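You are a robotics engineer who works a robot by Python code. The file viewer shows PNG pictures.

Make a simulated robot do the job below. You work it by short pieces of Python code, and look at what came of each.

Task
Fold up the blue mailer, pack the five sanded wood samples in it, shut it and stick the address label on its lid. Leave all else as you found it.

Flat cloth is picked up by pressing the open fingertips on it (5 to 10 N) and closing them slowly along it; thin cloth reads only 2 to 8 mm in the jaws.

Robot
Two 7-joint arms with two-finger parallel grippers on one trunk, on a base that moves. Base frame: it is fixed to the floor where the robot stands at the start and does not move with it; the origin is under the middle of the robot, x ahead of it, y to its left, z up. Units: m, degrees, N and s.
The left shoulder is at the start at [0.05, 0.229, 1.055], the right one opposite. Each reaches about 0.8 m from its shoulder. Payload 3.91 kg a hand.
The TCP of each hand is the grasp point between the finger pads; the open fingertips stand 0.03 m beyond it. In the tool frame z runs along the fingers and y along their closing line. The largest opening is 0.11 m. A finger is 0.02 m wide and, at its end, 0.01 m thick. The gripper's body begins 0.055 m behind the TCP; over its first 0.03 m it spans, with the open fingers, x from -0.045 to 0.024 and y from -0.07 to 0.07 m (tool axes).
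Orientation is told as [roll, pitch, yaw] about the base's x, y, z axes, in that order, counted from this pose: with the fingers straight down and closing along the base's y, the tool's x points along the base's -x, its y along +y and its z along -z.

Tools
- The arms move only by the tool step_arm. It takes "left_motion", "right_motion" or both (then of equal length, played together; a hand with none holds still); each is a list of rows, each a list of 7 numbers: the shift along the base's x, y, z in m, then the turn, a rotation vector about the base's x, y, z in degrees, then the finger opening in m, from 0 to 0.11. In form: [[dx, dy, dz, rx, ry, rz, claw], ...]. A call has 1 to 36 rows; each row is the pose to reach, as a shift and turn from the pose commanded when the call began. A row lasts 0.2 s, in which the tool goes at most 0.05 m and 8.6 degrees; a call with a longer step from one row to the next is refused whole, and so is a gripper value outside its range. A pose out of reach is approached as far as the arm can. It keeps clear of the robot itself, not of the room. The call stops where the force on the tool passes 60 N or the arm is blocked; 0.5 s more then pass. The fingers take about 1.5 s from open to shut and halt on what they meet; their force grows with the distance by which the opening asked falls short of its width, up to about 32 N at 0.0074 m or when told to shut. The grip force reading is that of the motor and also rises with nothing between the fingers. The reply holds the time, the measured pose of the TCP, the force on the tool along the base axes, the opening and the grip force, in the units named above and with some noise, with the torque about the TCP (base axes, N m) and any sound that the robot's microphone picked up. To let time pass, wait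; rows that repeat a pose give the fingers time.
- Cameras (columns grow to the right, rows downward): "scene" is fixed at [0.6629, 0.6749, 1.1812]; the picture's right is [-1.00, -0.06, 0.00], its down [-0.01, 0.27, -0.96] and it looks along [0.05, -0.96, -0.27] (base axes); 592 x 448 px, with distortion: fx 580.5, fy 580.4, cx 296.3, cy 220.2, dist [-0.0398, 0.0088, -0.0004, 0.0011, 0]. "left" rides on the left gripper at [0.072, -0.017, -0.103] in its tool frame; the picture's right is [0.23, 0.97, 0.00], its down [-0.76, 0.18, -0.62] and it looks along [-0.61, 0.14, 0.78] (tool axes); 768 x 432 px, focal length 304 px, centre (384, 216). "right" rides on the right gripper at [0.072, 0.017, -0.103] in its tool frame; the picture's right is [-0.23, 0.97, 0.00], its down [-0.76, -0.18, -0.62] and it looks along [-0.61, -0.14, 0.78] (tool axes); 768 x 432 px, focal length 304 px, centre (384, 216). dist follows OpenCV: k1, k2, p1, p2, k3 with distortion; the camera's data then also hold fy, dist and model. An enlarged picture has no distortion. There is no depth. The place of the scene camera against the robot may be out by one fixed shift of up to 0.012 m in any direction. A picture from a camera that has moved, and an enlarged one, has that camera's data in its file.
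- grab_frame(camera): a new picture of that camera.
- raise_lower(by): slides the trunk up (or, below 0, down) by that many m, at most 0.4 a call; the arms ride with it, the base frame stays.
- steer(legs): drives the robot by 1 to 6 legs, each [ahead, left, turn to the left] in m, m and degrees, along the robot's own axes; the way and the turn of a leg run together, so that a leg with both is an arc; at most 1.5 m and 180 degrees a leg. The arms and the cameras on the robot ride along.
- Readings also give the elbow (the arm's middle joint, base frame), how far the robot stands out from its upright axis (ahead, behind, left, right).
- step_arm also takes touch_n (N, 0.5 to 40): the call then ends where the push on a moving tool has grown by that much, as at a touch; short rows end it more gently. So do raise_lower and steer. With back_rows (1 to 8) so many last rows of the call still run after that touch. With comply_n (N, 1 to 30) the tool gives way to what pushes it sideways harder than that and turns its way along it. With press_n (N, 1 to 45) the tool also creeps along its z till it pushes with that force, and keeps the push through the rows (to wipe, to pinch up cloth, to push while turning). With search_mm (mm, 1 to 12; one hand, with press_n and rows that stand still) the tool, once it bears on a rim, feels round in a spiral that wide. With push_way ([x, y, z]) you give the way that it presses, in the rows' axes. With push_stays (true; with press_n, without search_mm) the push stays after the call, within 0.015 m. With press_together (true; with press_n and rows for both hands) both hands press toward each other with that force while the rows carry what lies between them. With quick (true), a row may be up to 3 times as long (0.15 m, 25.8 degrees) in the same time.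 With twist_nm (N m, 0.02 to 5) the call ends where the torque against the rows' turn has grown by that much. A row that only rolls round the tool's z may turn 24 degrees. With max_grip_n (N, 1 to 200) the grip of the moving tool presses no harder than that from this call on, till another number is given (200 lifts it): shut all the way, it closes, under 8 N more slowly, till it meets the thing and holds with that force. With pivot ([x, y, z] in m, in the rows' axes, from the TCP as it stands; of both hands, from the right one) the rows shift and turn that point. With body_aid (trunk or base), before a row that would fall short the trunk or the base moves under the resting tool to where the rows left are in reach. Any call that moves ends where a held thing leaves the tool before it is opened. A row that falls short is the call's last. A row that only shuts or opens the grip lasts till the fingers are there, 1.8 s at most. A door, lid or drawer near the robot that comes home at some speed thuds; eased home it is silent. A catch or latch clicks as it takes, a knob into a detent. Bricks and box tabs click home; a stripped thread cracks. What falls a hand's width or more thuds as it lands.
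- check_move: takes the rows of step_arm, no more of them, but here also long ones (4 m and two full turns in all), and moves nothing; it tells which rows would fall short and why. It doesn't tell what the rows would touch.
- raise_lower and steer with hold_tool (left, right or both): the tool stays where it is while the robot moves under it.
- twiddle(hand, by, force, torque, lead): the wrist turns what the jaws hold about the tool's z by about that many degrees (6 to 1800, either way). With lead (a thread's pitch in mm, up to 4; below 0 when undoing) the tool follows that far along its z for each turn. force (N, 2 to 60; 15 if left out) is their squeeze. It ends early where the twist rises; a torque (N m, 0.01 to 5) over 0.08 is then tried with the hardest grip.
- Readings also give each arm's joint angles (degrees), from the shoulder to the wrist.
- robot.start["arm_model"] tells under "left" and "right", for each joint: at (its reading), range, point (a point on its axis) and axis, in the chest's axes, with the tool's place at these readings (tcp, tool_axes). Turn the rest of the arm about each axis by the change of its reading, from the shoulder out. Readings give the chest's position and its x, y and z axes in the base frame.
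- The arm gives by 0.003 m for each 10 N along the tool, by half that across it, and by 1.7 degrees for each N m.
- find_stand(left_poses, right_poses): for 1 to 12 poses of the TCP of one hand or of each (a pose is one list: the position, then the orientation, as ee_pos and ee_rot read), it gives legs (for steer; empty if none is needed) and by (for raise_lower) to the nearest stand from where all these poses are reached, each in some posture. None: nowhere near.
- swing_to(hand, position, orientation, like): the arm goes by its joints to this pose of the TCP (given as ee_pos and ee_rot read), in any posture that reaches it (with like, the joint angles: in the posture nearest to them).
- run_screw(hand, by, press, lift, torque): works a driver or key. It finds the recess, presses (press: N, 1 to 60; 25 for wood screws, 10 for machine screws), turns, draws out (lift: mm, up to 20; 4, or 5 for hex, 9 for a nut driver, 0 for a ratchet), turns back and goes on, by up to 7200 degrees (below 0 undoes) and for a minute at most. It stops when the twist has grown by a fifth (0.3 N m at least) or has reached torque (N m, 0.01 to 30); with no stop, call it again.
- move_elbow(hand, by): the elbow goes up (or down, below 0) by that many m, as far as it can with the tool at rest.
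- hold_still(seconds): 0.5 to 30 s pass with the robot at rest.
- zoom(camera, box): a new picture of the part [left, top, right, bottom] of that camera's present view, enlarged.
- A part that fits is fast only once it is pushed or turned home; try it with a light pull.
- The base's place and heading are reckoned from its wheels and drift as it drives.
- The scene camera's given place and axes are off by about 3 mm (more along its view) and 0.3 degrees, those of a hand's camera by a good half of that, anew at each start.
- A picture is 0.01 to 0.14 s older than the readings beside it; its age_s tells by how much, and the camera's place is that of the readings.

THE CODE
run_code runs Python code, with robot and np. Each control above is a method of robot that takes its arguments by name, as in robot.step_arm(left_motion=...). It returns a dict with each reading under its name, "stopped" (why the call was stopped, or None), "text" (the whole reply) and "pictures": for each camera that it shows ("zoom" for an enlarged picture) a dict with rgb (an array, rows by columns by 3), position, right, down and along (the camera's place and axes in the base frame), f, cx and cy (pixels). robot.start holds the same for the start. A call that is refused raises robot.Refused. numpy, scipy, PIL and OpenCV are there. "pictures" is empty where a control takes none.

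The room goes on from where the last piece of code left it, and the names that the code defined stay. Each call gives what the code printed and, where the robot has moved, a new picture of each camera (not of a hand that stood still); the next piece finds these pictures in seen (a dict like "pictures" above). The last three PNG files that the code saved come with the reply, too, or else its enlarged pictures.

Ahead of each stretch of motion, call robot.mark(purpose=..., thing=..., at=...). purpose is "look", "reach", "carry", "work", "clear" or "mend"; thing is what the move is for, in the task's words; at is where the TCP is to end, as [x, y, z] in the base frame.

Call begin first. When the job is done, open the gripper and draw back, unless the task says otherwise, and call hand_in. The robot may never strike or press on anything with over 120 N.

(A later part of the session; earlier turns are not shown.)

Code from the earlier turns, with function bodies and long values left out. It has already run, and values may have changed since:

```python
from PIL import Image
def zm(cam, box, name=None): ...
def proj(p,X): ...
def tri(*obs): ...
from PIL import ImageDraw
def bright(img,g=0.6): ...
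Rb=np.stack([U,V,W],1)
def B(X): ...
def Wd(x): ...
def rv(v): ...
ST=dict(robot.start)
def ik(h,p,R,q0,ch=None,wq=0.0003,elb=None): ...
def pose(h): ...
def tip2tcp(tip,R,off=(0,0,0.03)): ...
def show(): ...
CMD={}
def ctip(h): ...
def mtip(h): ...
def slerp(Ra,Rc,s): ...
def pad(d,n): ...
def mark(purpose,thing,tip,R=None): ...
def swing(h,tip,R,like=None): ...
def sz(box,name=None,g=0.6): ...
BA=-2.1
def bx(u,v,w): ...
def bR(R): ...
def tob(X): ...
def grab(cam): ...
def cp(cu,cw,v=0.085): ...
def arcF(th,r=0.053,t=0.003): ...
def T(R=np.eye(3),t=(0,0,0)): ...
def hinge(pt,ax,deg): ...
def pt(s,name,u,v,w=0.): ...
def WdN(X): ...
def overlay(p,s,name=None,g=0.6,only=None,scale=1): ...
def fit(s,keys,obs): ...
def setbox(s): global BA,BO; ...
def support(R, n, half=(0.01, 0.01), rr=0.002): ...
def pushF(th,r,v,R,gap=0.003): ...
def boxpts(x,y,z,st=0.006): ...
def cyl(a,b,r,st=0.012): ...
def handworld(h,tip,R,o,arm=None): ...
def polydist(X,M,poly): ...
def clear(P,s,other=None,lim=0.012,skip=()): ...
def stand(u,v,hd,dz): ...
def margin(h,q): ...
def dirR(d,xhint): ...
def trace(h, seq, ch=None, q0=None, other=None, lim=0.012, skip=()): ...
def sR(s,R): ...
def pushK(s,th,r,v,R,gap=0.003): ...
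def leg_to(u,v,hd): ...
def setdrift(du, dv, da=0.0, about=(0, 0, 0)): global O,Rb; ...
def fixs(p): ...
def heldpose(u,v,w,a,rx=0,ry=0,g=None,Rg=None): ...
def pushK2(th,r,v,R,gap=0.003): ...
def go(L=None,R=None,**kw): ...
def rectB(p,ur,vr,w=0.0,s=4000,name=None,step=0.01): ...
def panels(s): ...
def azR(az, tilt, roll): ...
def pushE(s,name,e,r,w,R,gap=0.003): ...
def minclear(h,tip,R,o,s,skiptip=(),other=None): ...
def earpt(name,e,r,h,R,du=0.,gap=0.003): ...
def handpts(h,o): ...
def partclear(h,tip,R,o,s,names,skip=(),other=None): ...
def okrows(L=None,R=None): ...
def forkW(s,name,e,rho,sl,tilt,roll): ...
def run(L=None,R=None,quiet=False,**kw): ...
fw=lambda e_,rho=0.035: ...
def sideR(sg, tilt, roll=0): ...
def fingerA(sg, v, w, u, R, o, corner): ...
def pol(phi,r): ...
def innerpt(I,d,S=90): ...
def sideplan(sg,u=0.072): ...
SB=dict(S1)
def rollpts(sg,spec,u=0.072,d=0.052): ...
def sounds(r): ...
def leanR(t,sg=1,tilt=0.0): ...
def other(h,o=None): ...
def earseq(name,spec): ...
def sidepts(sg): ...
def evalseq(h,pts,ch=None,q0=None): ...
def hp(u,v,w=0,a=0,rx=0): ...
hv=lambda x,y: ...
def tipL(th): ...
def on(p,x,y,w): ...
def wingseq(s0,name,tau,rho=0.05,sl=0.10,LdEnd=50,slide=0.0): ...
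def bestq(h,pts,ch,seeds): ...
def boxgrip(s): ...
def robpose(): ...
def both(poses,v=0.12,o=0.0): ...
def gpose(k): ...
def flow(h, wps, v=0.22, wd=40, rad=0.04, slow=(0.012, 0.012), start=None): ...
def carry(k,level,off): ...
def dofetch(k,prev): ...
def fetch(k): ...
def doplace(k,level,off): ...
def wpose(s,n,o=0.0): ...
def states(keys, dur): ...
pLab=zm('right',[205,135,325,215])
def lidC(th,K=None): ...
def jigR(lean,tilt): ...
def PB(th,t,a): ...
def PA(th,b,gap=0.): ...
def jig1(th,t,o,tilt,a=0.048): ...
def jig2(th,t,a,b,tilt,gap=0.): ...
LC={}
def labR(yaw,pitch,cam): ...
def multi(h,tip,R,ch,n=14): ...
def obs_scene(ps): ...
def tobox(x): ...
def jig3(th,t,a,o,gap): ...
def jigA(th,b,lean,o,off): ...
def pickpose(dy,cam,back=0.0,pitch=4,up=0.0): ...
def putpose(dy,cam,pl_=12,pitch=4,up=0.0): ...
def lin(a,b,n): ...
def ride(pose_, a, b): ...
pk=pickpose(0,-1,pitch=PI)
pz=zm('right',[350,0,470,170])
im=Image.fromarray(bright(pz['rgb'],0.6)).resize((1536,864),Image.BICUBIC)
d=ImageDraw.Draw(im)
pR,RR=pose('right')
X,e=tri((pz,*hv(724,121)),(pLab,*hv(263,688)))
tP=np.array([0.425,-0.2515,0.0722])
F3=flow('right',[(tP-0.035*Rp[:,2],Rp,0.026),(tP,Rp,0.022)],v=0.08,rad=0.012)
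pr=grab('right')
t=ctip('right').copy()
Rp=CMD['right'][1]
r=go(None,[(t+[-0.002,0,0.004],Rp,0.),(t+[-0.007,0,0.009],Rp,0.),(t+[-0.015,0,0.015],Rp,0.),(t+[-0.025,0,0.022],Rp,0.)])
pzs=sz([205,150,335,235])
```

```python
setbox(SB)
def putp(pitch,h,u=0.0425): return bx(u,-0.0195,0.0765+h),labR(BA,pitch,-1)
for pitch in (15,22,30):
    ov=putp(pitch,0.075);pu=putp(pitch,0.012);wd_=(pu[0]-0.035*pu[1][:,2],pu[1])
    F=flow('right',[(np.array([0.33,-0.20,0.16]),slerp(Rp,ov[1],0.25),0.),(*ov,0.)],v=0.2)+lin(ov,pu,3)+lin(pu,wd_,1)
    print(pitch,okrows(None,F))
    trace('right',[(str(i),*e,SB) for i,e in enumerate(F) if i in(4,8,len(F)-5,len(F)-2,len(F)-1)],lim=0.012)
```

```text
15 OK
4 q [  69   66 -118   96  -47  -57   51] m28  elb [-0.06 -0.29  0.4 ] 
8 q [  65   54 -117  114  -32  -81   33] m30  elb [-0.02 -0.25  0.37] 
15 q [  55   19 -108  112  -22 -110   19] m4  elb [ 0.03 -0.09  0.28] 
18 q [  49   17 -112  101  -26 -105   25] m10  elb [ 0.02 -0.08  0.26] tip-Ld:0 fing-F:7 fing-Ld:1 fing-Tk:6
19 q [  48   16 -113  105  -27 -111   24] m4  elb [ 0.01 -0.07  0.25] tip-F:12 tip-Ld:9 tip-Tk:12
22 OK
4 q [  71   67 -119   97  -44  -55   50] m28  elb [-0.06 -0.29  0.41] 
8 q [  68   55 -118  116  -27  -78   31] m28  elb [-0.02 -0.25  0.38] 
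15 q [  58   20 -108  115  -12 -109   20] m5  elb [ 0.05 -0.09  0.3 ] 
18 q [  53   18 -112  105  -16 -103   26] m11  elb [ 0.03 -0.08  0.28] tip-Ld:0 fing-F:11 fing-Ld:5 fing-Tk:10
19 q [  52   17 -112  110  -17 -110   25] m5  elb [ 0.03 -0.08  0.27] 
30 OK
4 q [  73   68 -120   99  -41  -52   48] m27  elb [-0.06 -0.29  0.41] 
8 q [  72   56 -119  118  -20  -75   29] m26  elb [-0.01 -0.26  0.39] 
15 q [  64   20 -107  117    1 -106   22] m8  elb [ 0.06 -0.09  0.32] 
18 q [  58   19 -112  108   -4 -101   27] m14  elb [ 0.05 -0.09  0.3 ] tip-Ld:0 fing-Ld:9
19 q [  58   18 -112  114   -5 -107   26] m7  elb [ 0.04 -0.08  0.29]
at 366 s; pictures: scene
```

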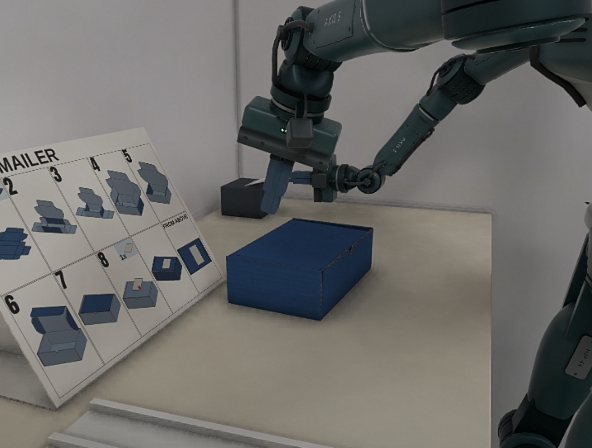

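```python
PP=20;ov=putp(PP,0.08,0.062);RW=leanR(10)
FR=flow('right',[(np.array([0.34,-0.21,0.155]),slerp(Rp,ov[1],0.2),0.),(*ov,0.)],v=0.2)
hv_=bx(0.14,0.055,0.165)
FL=flow('left',[(hv_,RW,0.036)],v=0.15)
n=max(len(FR),len(FL));print(len(FR),len(FL),okrows(FL,FR))
qL=np.array(ST['left_joint angles'],float);qR=np.array(ST['right_joint angles'],float)
def pair(l,r_,lab,lim=0.012):
    global qL,qR
    qR,_,_,P=ik('right',Wd(tip2tcp(*r_[:2])),Rb@r_[1],qR);oth=handworld('right',*r_,B(P))
    qL=trace('left',[(lab+' R%s'%qR.round(0).astype(int),*l,SB)],q0=qL,other=oth,lim=lim)
for i in range(3,n,3): pair(pad(FL,n)[i],pad(FR,n)[i],str(i))
pair(FL[-1],FR[-1],'end')
pu=(*putp(PP,0.013,0.044),0.)
for u in (0.13,0.10,0.07): pair((bx(u,-0.0195,0.078),RW,0.036),pu,'wipe%.2f'%u,0.0)
```

```text
16 11 OK
3 R[  68   65 -118   87  -52  -52   60] q [ 79  36 -89 102  68 -73   8] m41  elb [-0.01  0.62  0.41] 
6 R[  69   61 -118  106  -36  -65   40] q [ 78  22 -87  87  68 -79  31] m36  elb [0.03 0.55 0.4 ] 
9 R[  66   49 -115  115  -25  -83   29] q [ 77   9 -85  71  69 -82  47] m32  elb [0.05 0.49 0.4 ] 
12 R[  62   31 -110  116  -16  -99   22] q [ 77   6 -85  67  69 -82  49] m29  elb [0.05 0.47 0.39] 
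15 R[  60   20 -107  113  -13 -107   20] q [ 77   6 -85  67  69 -82  49] m29  elb [0.05 0.47 0.39] 
end R[  60   20 -107  113  -13 -107   20] q [ 77   6 -85  67  69 -82  49] m29  elb [0.05 0.47 0.39] 
wipe0.13 R[  53   17 -112  104  -18 -104   26] q [ 69  -7 -90  53  64 -74  52] m15  elb [0.04 0.4  0.35] 
wipe0.10 R[  53   17 -112  104  -18 -104   26] q [ 69  -3 -91  64  62 -76  59] m20  elb [0.04 0.42 0.35] cam-o.body:14
wipe0.07 R[  53   17 -112  104  -18 -104   26] q [ 68   1 -92  74  60 -77  65] m23  elb [0.04 0.44 0.34] tip-o.tip:12 fing-o.tip:12 cam-o.body:4 cam-o.wrist:20
at 366 s; pictures: scene
```

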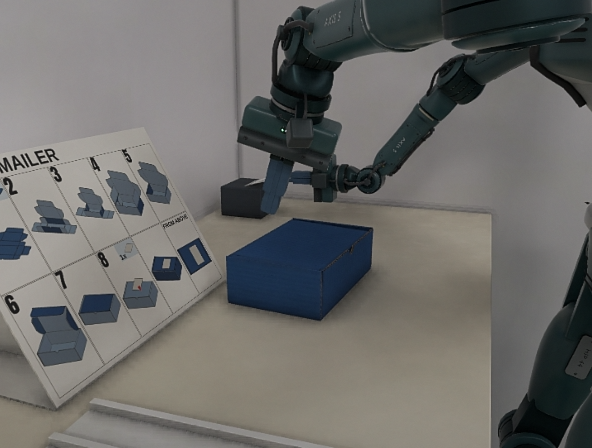

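```python
RW=bR(rv([0,0,-32])@rv([0,-15,0])@dirR((0,0,-1),(-1,0,0)))
FL=flow('left',[(hv_,RW,0.042)],v=0.15)
qL=np.array(ST['left_joint angles'],float);qR=np.array(ST['right_joint angles'],float)
pair(FL[-1],FR[-1],'end')
for u in (0.125,0.10,0.08): pair((bx(u,-0.0195,0.079),RW,0.042),pu,'wipe%.2f'%u,0.0)
print(okrows(FL+lin((hv_,RW),(bx(0.125,-0.0195,0.075),RW),4),FR+lin(ov,pu,3)))
mark('carry','address label',*ov);r=go(FL,FR);show()
pl=grab('left');overlay(pl,SB,'a.png',scale=2,only=['Ld','F','Sl','Sr'])
pr=grab('right');overlay(pr,SB,'b.png',scale=2,only=['Ld','F','Sl','Sr'])
ps=sz([220,150,400,325]);overlay(ps,SB,'c.png',scale=2,only=['Ld','F','Sl','Sr'])
```

```text
end R[  62   20 -110  113  -10 -107   22] q [ 78  12 -87  73  74 -73  18] m35  elb [0.04 0.5  0.4 ] 
wipe0.12 R[  55   16 -115  104  -15 -105   28] q [ 70   0 -92  63  67 -65  23] m23  elb [0.04 0.44 0.35] cam-o.body:19
wipe0.10 R[  55   16 -115  104  -15 -105   28] q [ 70   4 -93  71  65 -66  28] m26  elb [0.04 0.46 0.35] cam-o.body:10
wipe0.08 R[  55   16 -115  104  -15 -105   28] q [ 69   6 -94  77  63 -67  32] m28  elb [0.04 0.47 0.35] tip-o.tip:6 fing-o.tip:6 cam-o.body:6
OK
stops so far: 1
left tip [0.2734 0.2291 0.166 ] z [ 0.202 -0.16  -0.966] x [-0.757  0.6   -0.257] open 0.0416 gf 0.0 F [ 0.5 -0.1  0.1] elbow [0.045 0.5   0.395] q [77.1, 11.7, -85.5, 72.4, 72.9, -73.7, 17.6]
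right tip [0.188  0.1653 0.1578] z [ 0.934 -0.106 -0.34 ] x [-0.113 -0.994 -0.   ] open 0.0001 gf 31.7 F [-0.2 -0.1  0.3] elbow [ 0.049 -0.093  0.308] q [60.0, 20.4, -107.6, 113.1, -12.4, -106.6, 19.9]
stopped None chest [-0.282  0.198  0.462] clock 370.0
at 370 s; pictures: scene, right, left, a.png, b.png, c.png
```

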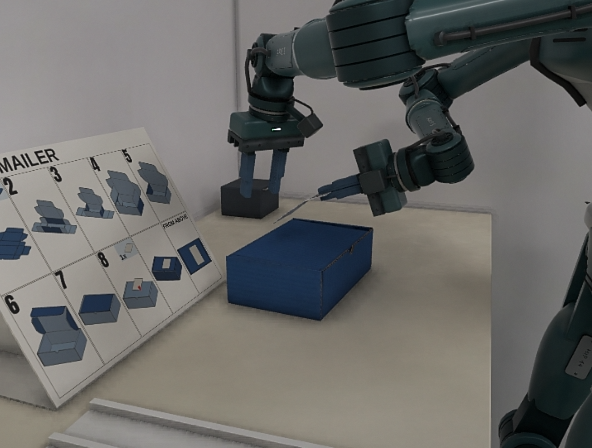

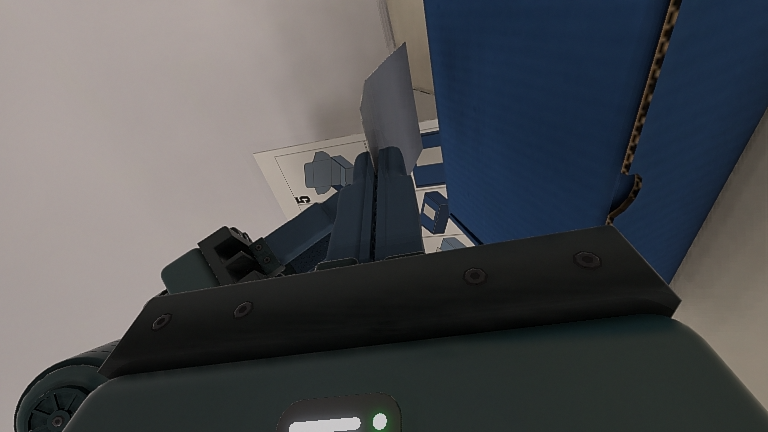

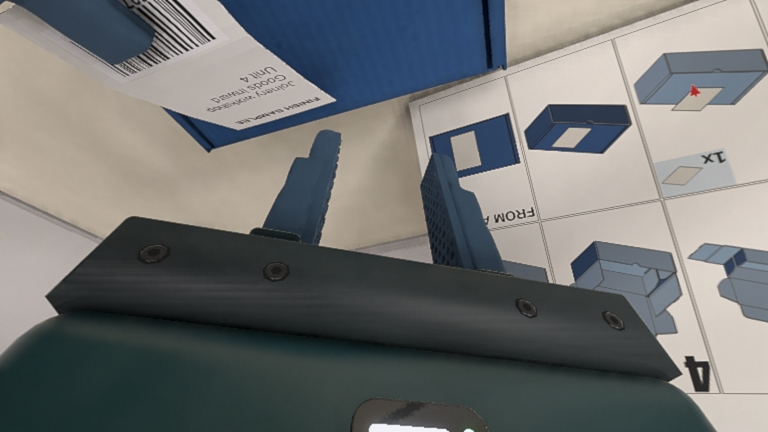

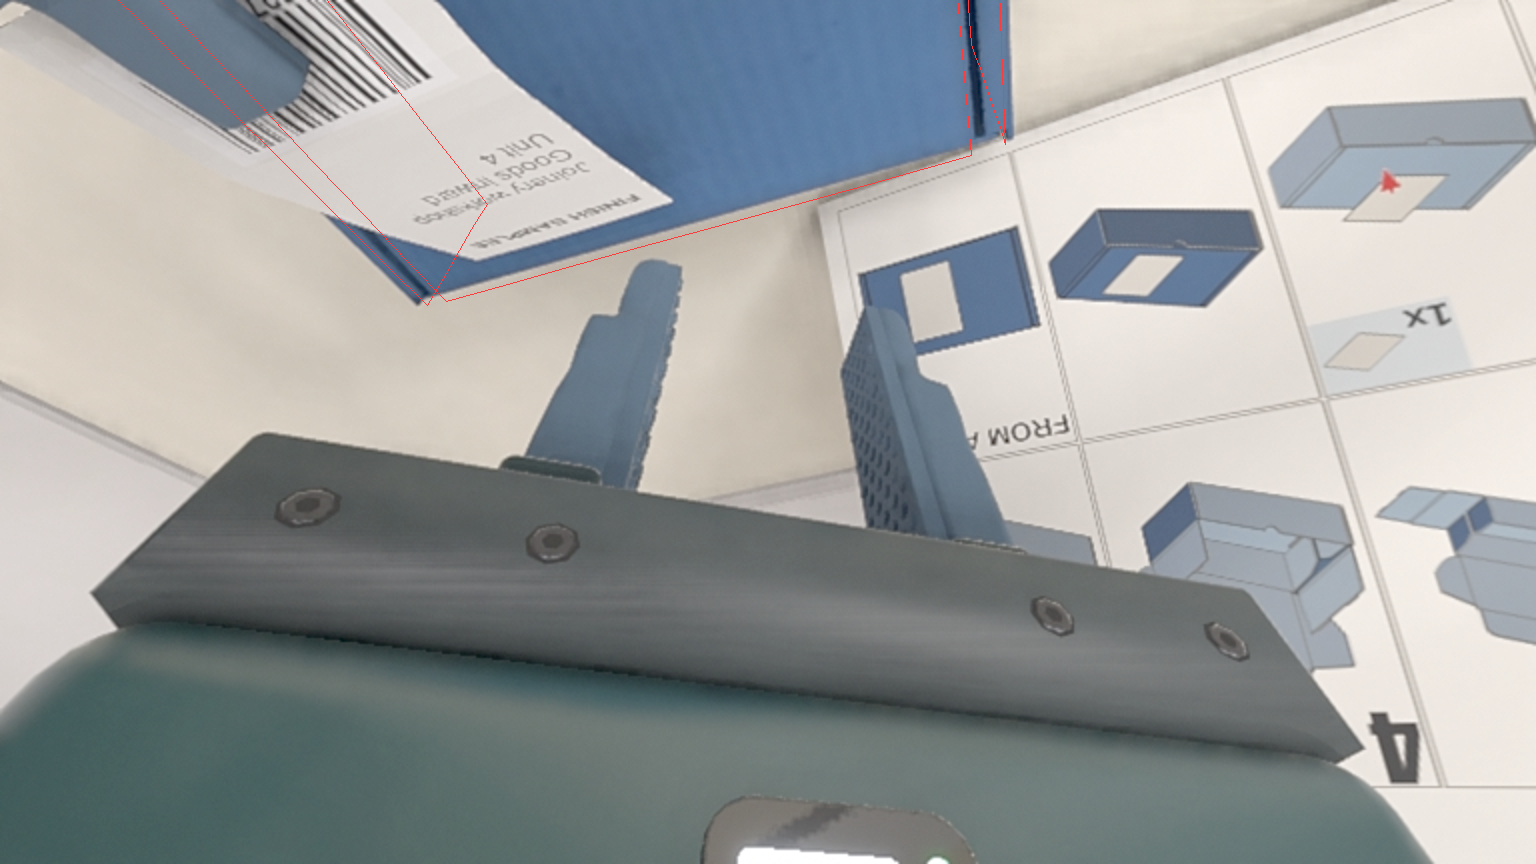

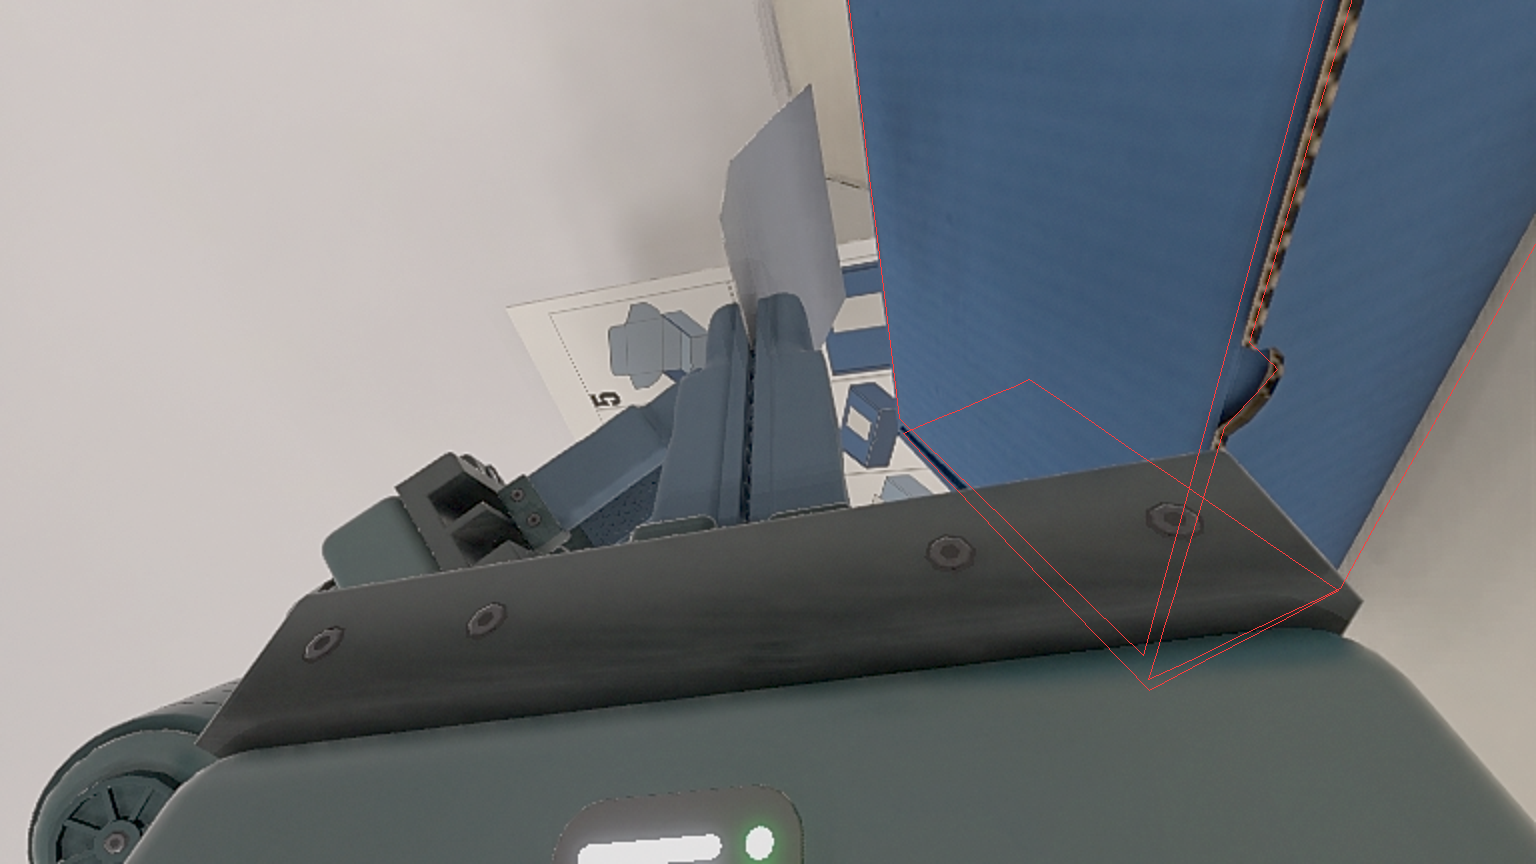

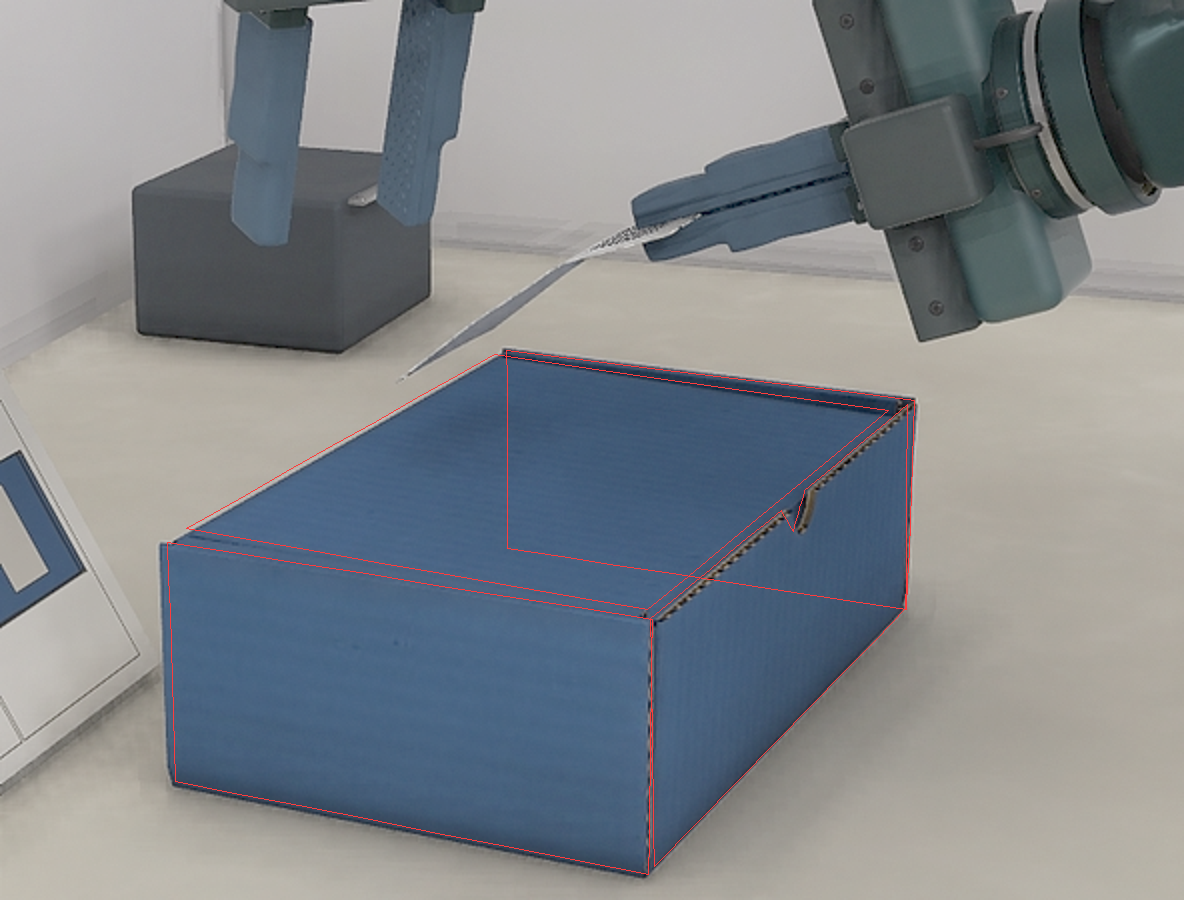

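```python
fl,e1=tri((pl,*hv(672,201)),(pr,*hv(845,298)),(ps,*hv(398,381)));fr,e2=tri((pl,*hv(477,261)),(pr,*hv(811,85)))
fl,fr=tobox(B(fl)),tobox(B(fr));tR=tobox(mtip('right'));print(fl,e1,fr,e2,tR,tobox(ctip('right')),'chord',np.linalg.norm(((fl+fr)/2-tR)[[0,2]]),'yaw',np.degrees(np.arctan2(fr[0]-fl[0],fl[1]-fr[1])))
# box as the two hand cameras see it
print('R notch',tobox(on(pr,*hv(1249,345),0.0755)),tobox(on(pr,*hv(1217,435),0.0755)),'R back edge',tobox(on(pr,*hv(850,10),0.0765)),tobox(on(pr,*hv(899,415),0.0765)))
print('L corners',tobox(on(pl,*hv(1012,138),0.079)),tobox(on(pl,*hv(419,304),0.079)))
```

```text
[0.133  0.0192 0.1067] [0.0015, 0.0017, 0.0011] [ 0.1314 -0.0565  0.1083] [0.0003, 0.0003] [ 0.063  -0.0206  0.1578] [ 0.062  -0.0195  0.1565] chord 0.08553167434265174 yaw -1.27013681996427
R notch [ 0.0031 -0.0093  0.0755] [0.0042 0.0153 0.0755] R back edge [ 0.1652 -0.0692  0.0765] [0.1659 0.1132 0.0765]
L corners [0.1583 0.1238 0.079 ] [ 0.1581 -0.1241  0.079 ]
at 370 s; pictures: none, as the robot has not moved
```

```python
Rr0=CMD['right'][1];VL=-0.0195
wp=[(0.0665,0.140),(0.067,0.127),(0.061,0.119),(0.056,0.111),(0.0525,0.103),(0.050,0.096),(0.0485,0.0905),(0.048,0.0885)]
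FR=[(bx(0.0645,VL,0.151),Rr0,0.)]+[(bx(u,VL,w),Rr0,0.) for u,w in wp]
tp=bx(0.123,VL-0.005,0.0745)
FL=[(ctip('left'),RW,0.042)]*5+flow('left',[(tp+[0,0,0.045],RW,0.042),(tp,RW,0.042)],v=0.1,rad=0.03)
n=max(len(FL),len(FR));print(n,okrows(FL,FR))
qL=np.array(ST['left_joint angles'],float);qR=np.array(ST['right_joint angles'],float)
for i in range(5,n,2): pair(pad(FL,n)[i],pad(FR,n)[i],str(i),0.0)
pair(FL[-1],FR[-1],'end',0.0)
```

```text
14 OK
5 R[  55   18 -111  105  -17 -104   25] q [ 77  11 -86  73  72 -73  18] m34  elb [0.04 0.5  0.39] 
7 R[  53   17 -112  103  -17 -103   26] q [ 75   7 -87  71  70 -72  21] m30  elb [0.04 0.48 0.38] 
9 R[  53   17 -112  103  -18 -103   26] q [ 73   3 -89  68  68 -70  24] m26  elb [0.04 0.45 0.37] 
11 R[  53   17 -112  103  -18 -103   26] q [ 70   0 -90  64  66 -67  24] m23  elb [0.04 0.44 0.36] 
13 R[  53   17 -112  103  -18 -103   26] q [ 69   0 -91  62  66 -65  23] m22  elb [0.04 0.43 0.35] cam-o.body:11
end R[  53   17 -112  103  -18 -103   26] q [ 69   0 -91  62  66 -65  23] m22  elb [0.04 0.43 0.35] cam-o.body:11
at 370 s; pictures: scene
```

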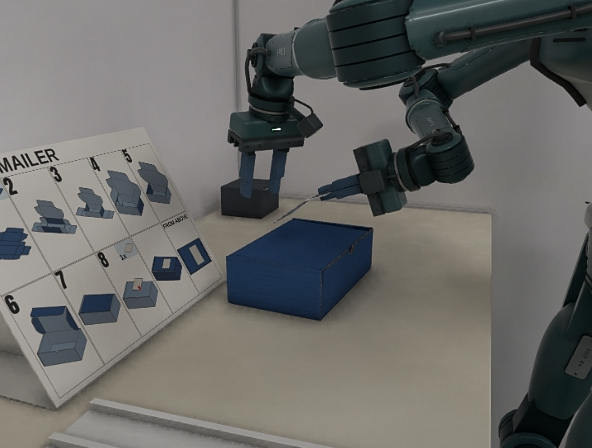

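```python
RW=bR(rv([0,0,-32])@rv([0,-9,0])@dirR((0,0,-1),(-1,0,0)))
tp=bx(0.122,VL-0.003,0.0738)
FL=[(ctip('left'),CMD['left'][1],0.042)]*4+flow('left',[(tp+[0,0,0.055],RW,0.042),(tp+[0,0,0.022],RW,0.042)],v=0.1,rad=0.03)
pair((tp,RW,0.042),FR[-1],'end',0.0);print(okrows(FL+[(tp,RW,0.042)],FR))
mark('carry','address label',*FR[-1][:2]);r=go(FL,FR);show();print(sounds(r))
pl=grab('left');overlay(pl,SB,'a.png',scale=2,only=['Ld'])
pr=grab('right');overlay(pr,SB,'b.png',scale=2,only=['Ld'])
ps=sz([220,170,400,325]);overlay(ps,SB,'c.png',scale=2,only=['F'])
```

```text
end R[  53   17 -112  103  -18 -103   26] q [ 69  -5 -90  54  70 -71  18] m18  elb [0.04 0.41 0.35] 
OK
stops so far: 1
left tip [0.2469 0.1559 0.0968] z [ 0.128 -0.099 -0.987] x [-0.772  0.614 -0.162] open 0.0416 gf 0.0 F [ 0.2  0.5 -0.7] elbow [0.043 0.415 0.368] q [72.0, -3.9, -90.4, 57.3, 71.1, -72.4, 19.7]
right tip [0.1742 0.167  0.0886] z [ 0.934 -0.106 -0.342] x [-0.113 -0.994 -0.   ] open 0.0001 gf 32.8 F [ 0.1  0.9 -0.7] elbow [ 0.031 -0.083  0.275] q [53.2, 17.7, -112.1, 103.2, -17.8, -102.8, 26.1]
stopped None chest [-0.282  0.198  0.462] clock 372.8
[]
at 373 s; pictures: scene, right, left, a.png, b.png, c.png
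```

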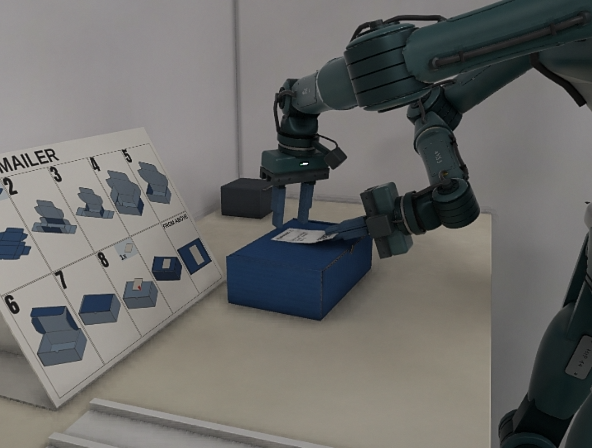

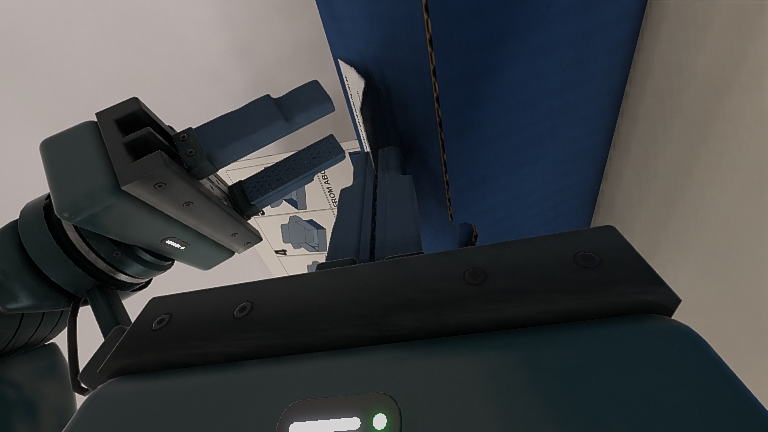

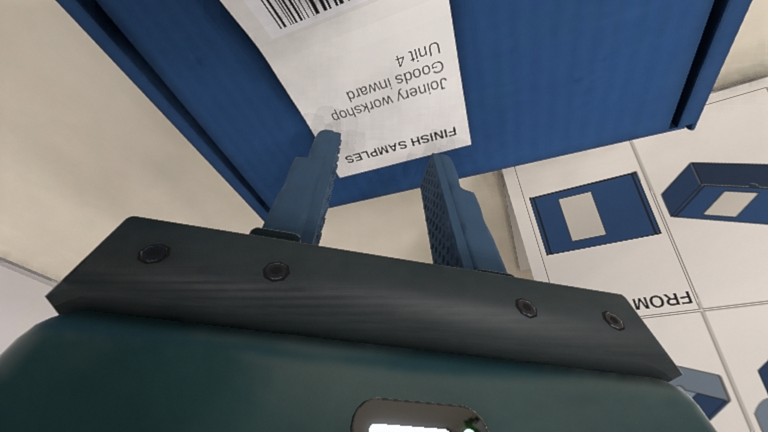

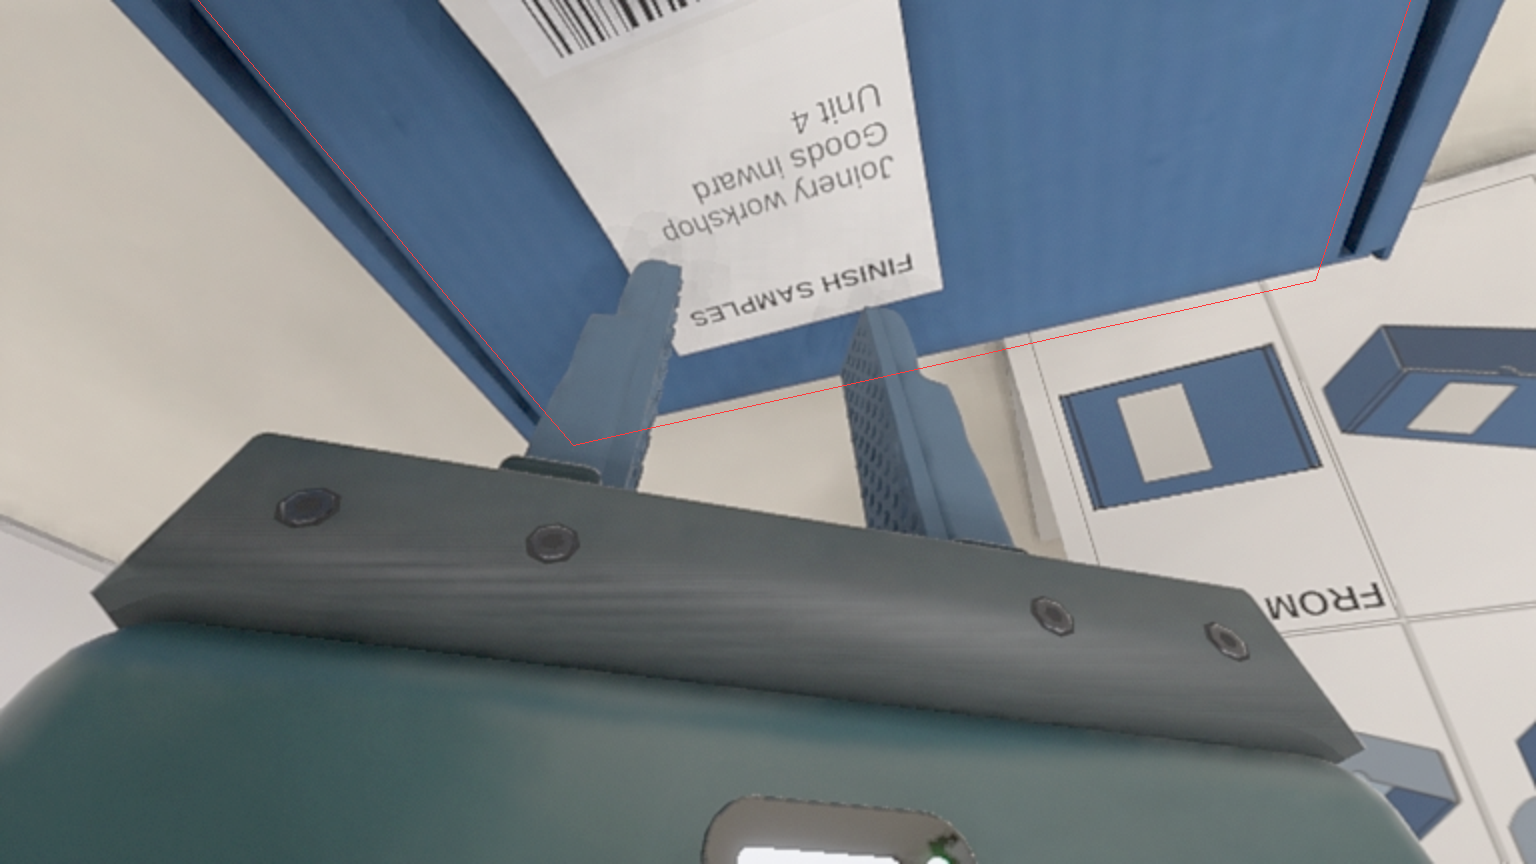

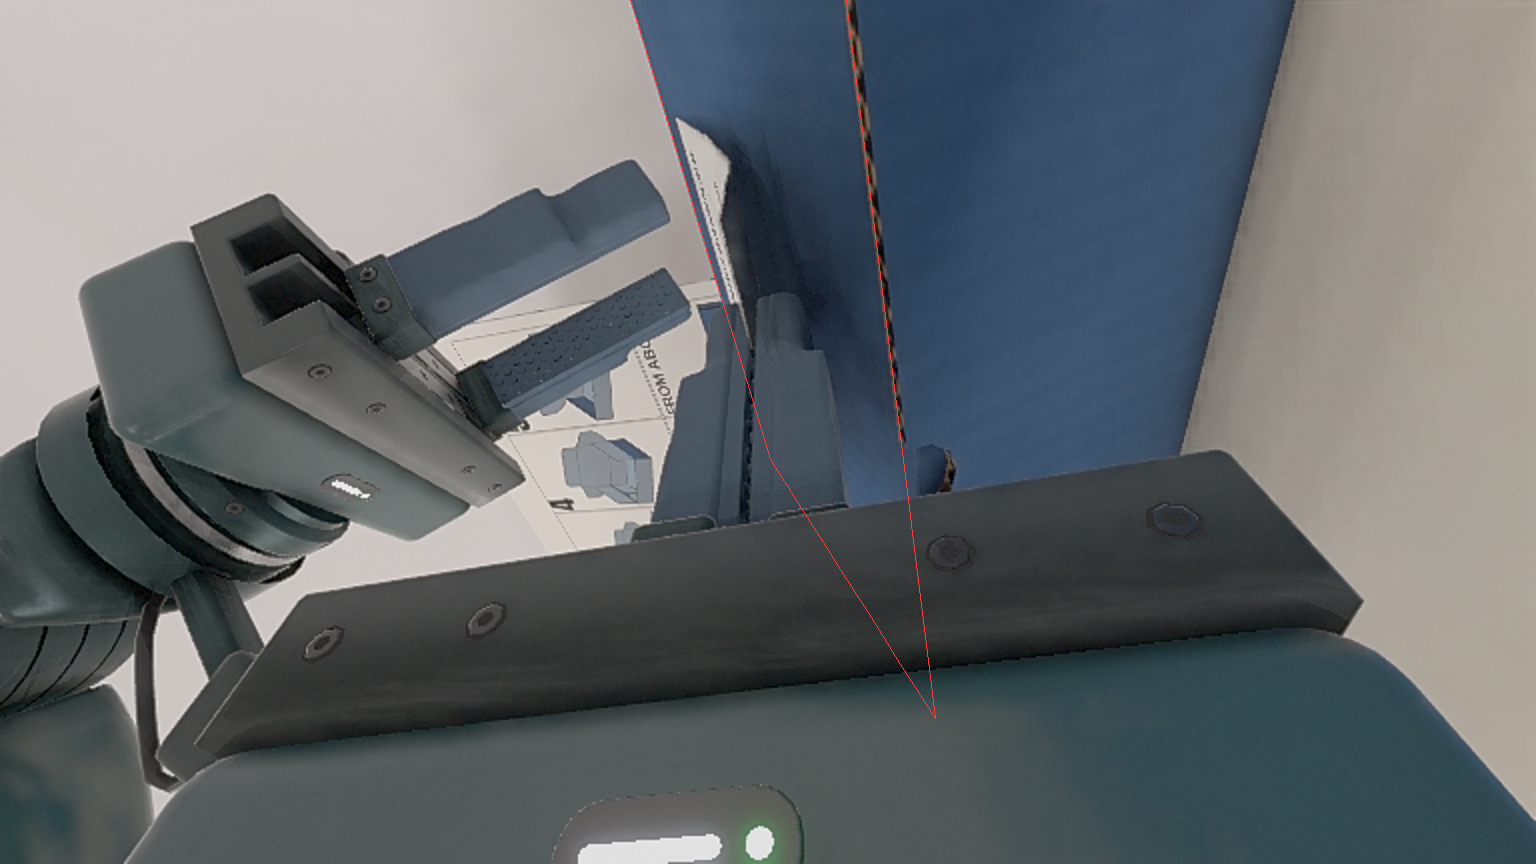

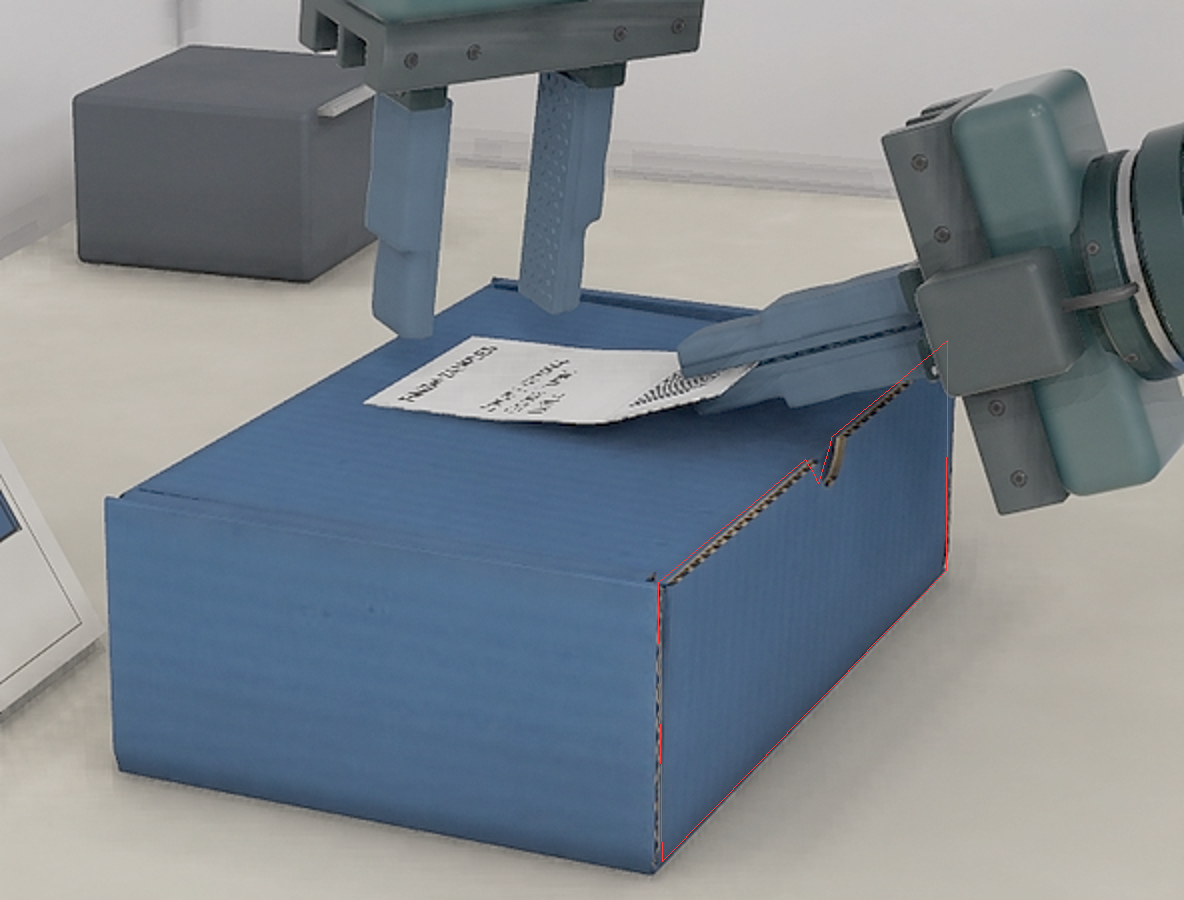

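```python
show()
ps=grab('scene');pl=grab('left');pr=grab('right')
Image.fromarray(bright(pl['rgb'],0.7)).resize((1536,864),Image.LANCZOS).save('l.png')
Image.fromarray(bright(pr['rgb'],0.7)).resize((1536,864),Image.LANCZOS).save('r.png')
Image.fromarray(bright(ps['rgb'],0.7)).resize((1184,896),Image.LANCZOS).save('s.png')
```

```text
left tip [0.2469 0.1559 0.0968] z [ 0.128 -0.099 -0.987] x [-0.772  0.614 -0.162] open 0.0416 gf 0.0 F [ 0.2  0.5 -0.7] elbow [0.043 0.415 0.368] q [72.0, -3.9, -90.4, 57.3, 71.1, -72.4, 19.7]
right tip [0.1742 0.167  0.0886] z [ 0.934 -0.106 -0.342] x [-0.113 -0.994 -0.   ] open 0.0001 gf 32.8 F [ 0.1  0.9 -0.7] elbow [ 0.031 -0.083  0.275] q [53.2, 17.7, -112.1, 103.2, -17.8, -102.8, 26.1]
stopped None chest [-0.282  0.198  0.462] clock 372.8
at 373 s; pictures: l.png, r.png, s.png
```

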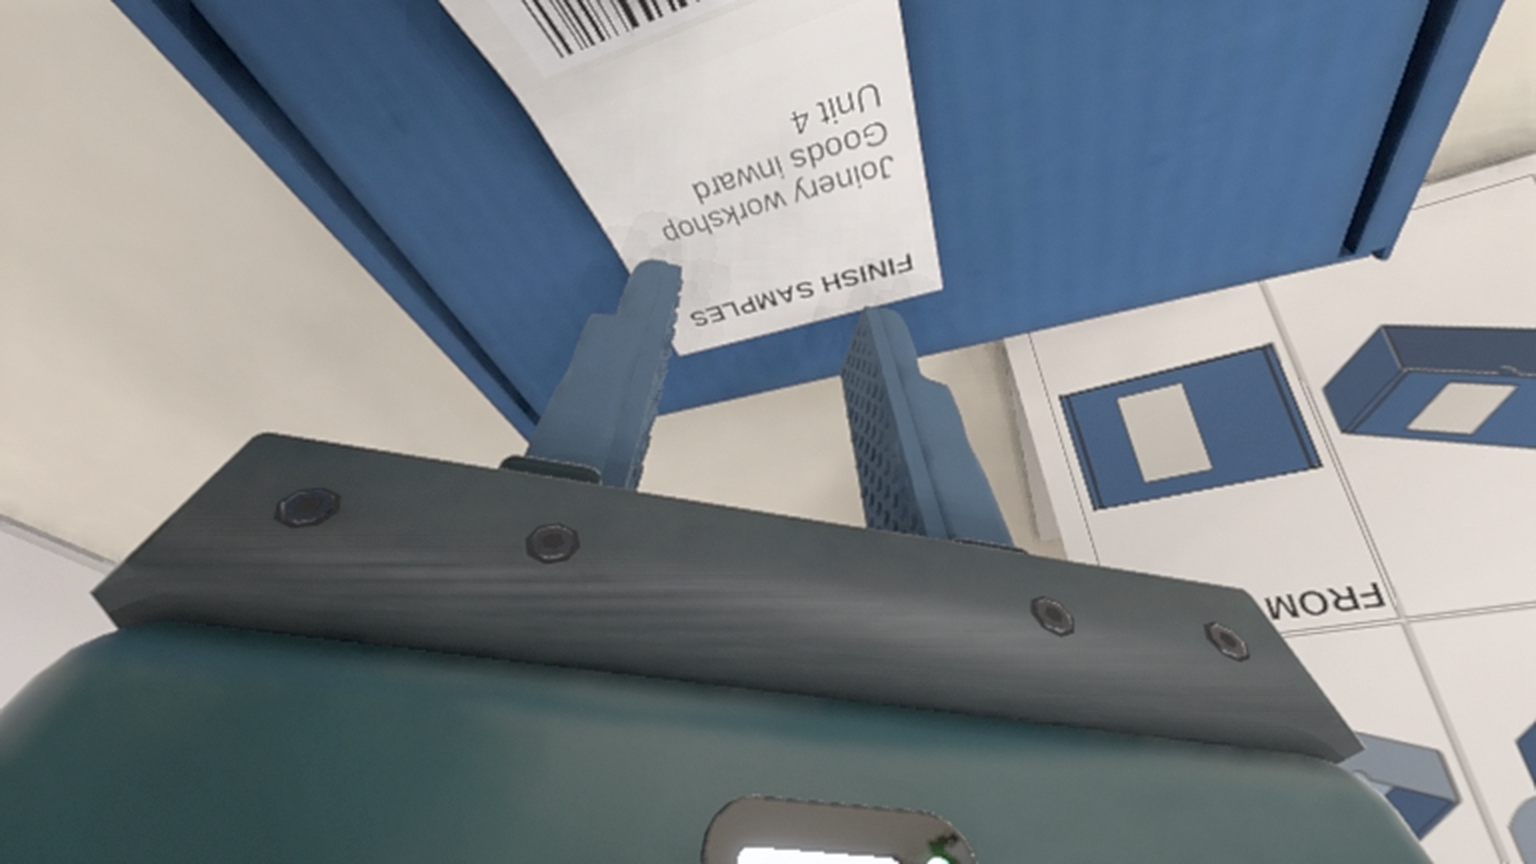

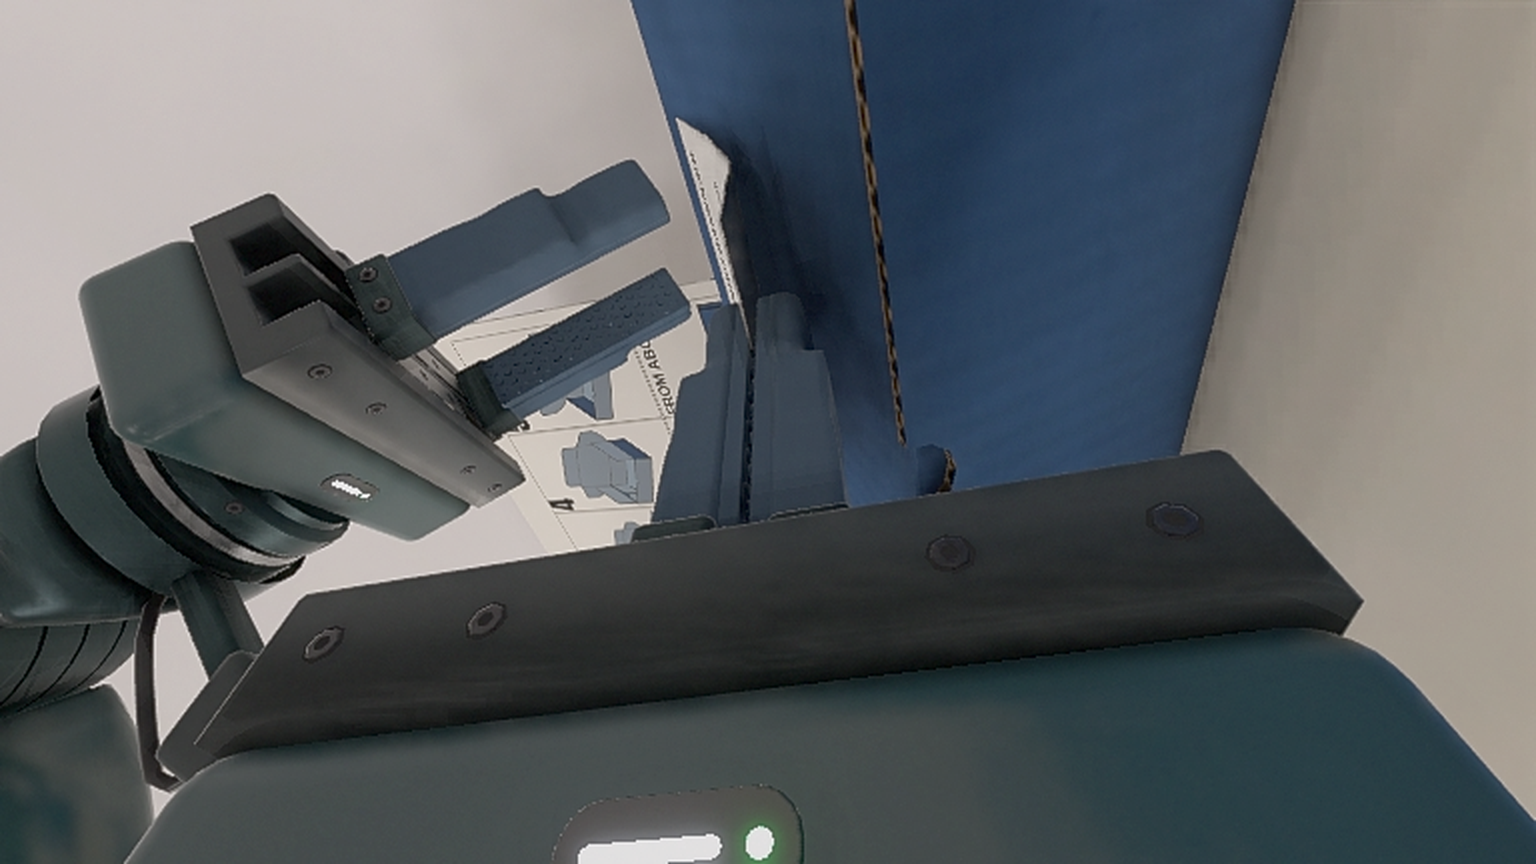

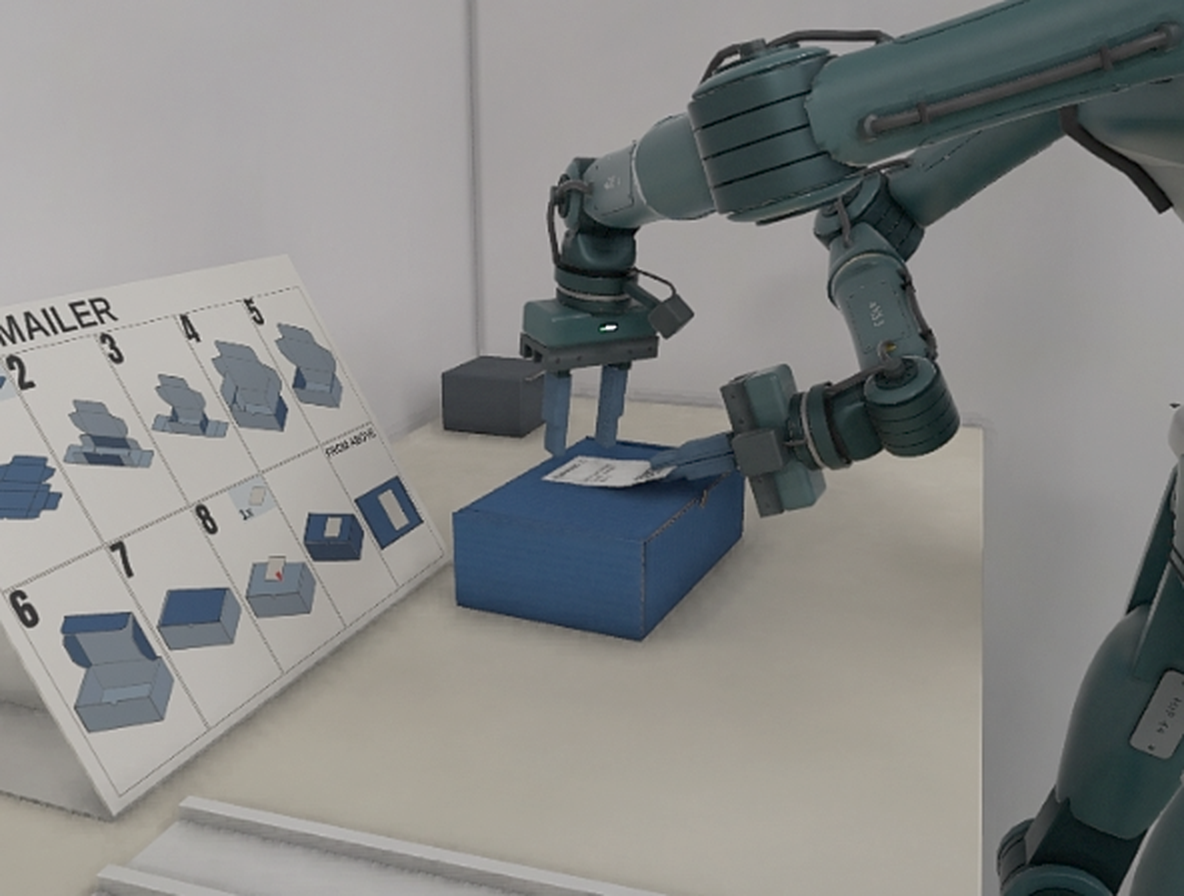

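```python
mark('work','address label (press its far end on the lid)',tp,RW)
L=flow('left',[(tp,RW,0.042)],v=0.04)
L+= [L[-1]]
r=go(L,None)
show(); sounds(r)
```

```text
stops so far: 1
left tip [0.2475 0.1547 0.0806] z [ 0.132 -0.1   -0.986] x [-0.773  0.613 -0.165] open 0.0413 gf 0.0 F [-0.2  1.9  9.1] elbow [0.039 0.41  0.355] q [70.2, -4.7, -90.8, 54.9, 70.0, -70.7, 18.6]
right tip [0.1743 0.167  0.0889] z [ 0.934 -0.106 -0.34 ] x [-0.113 -0.994 -0.   ] open 0.0001 gf 31.7 F [ 1.8  0.5 -1.2] elbow [ 0.031 -0.083  0.275] q [53.2, 17.8, -112.1, 103.1, -17.8, -102.8, 26.1]
stopped None chest [-0.282  0.198  0.462] clock 374.0
at 374 s; pictures: scene, left
```

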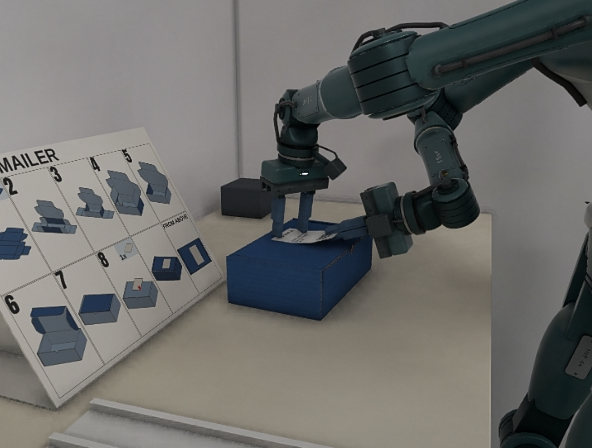

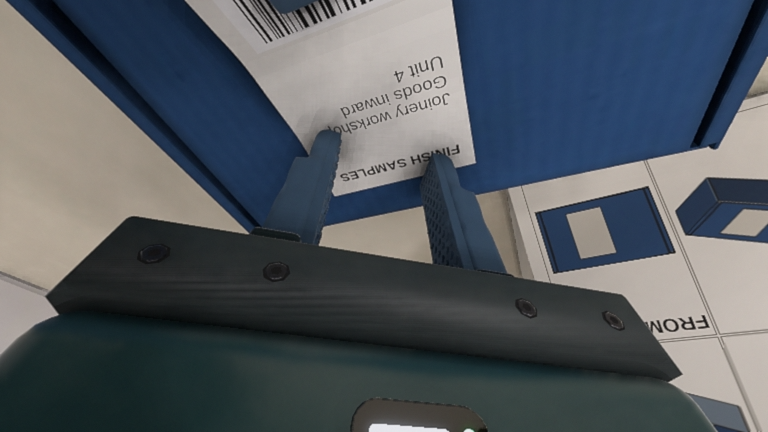

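```python
p=sz([250,190,370,280],'s.png',0.7)
pr=grab('right');z=zm('right',[280,20,460,220]);Image.fromarray(bright(z['rgb'],0.7)).save('r.png')
pl=grab('left');Image.fromarray(bright(pl['rgb'],0.7)).resize((1536,864),Image.LANCZOS).save('l.png')
```

```text
at 374 s; pictures: s.png, r.png, l.png
```

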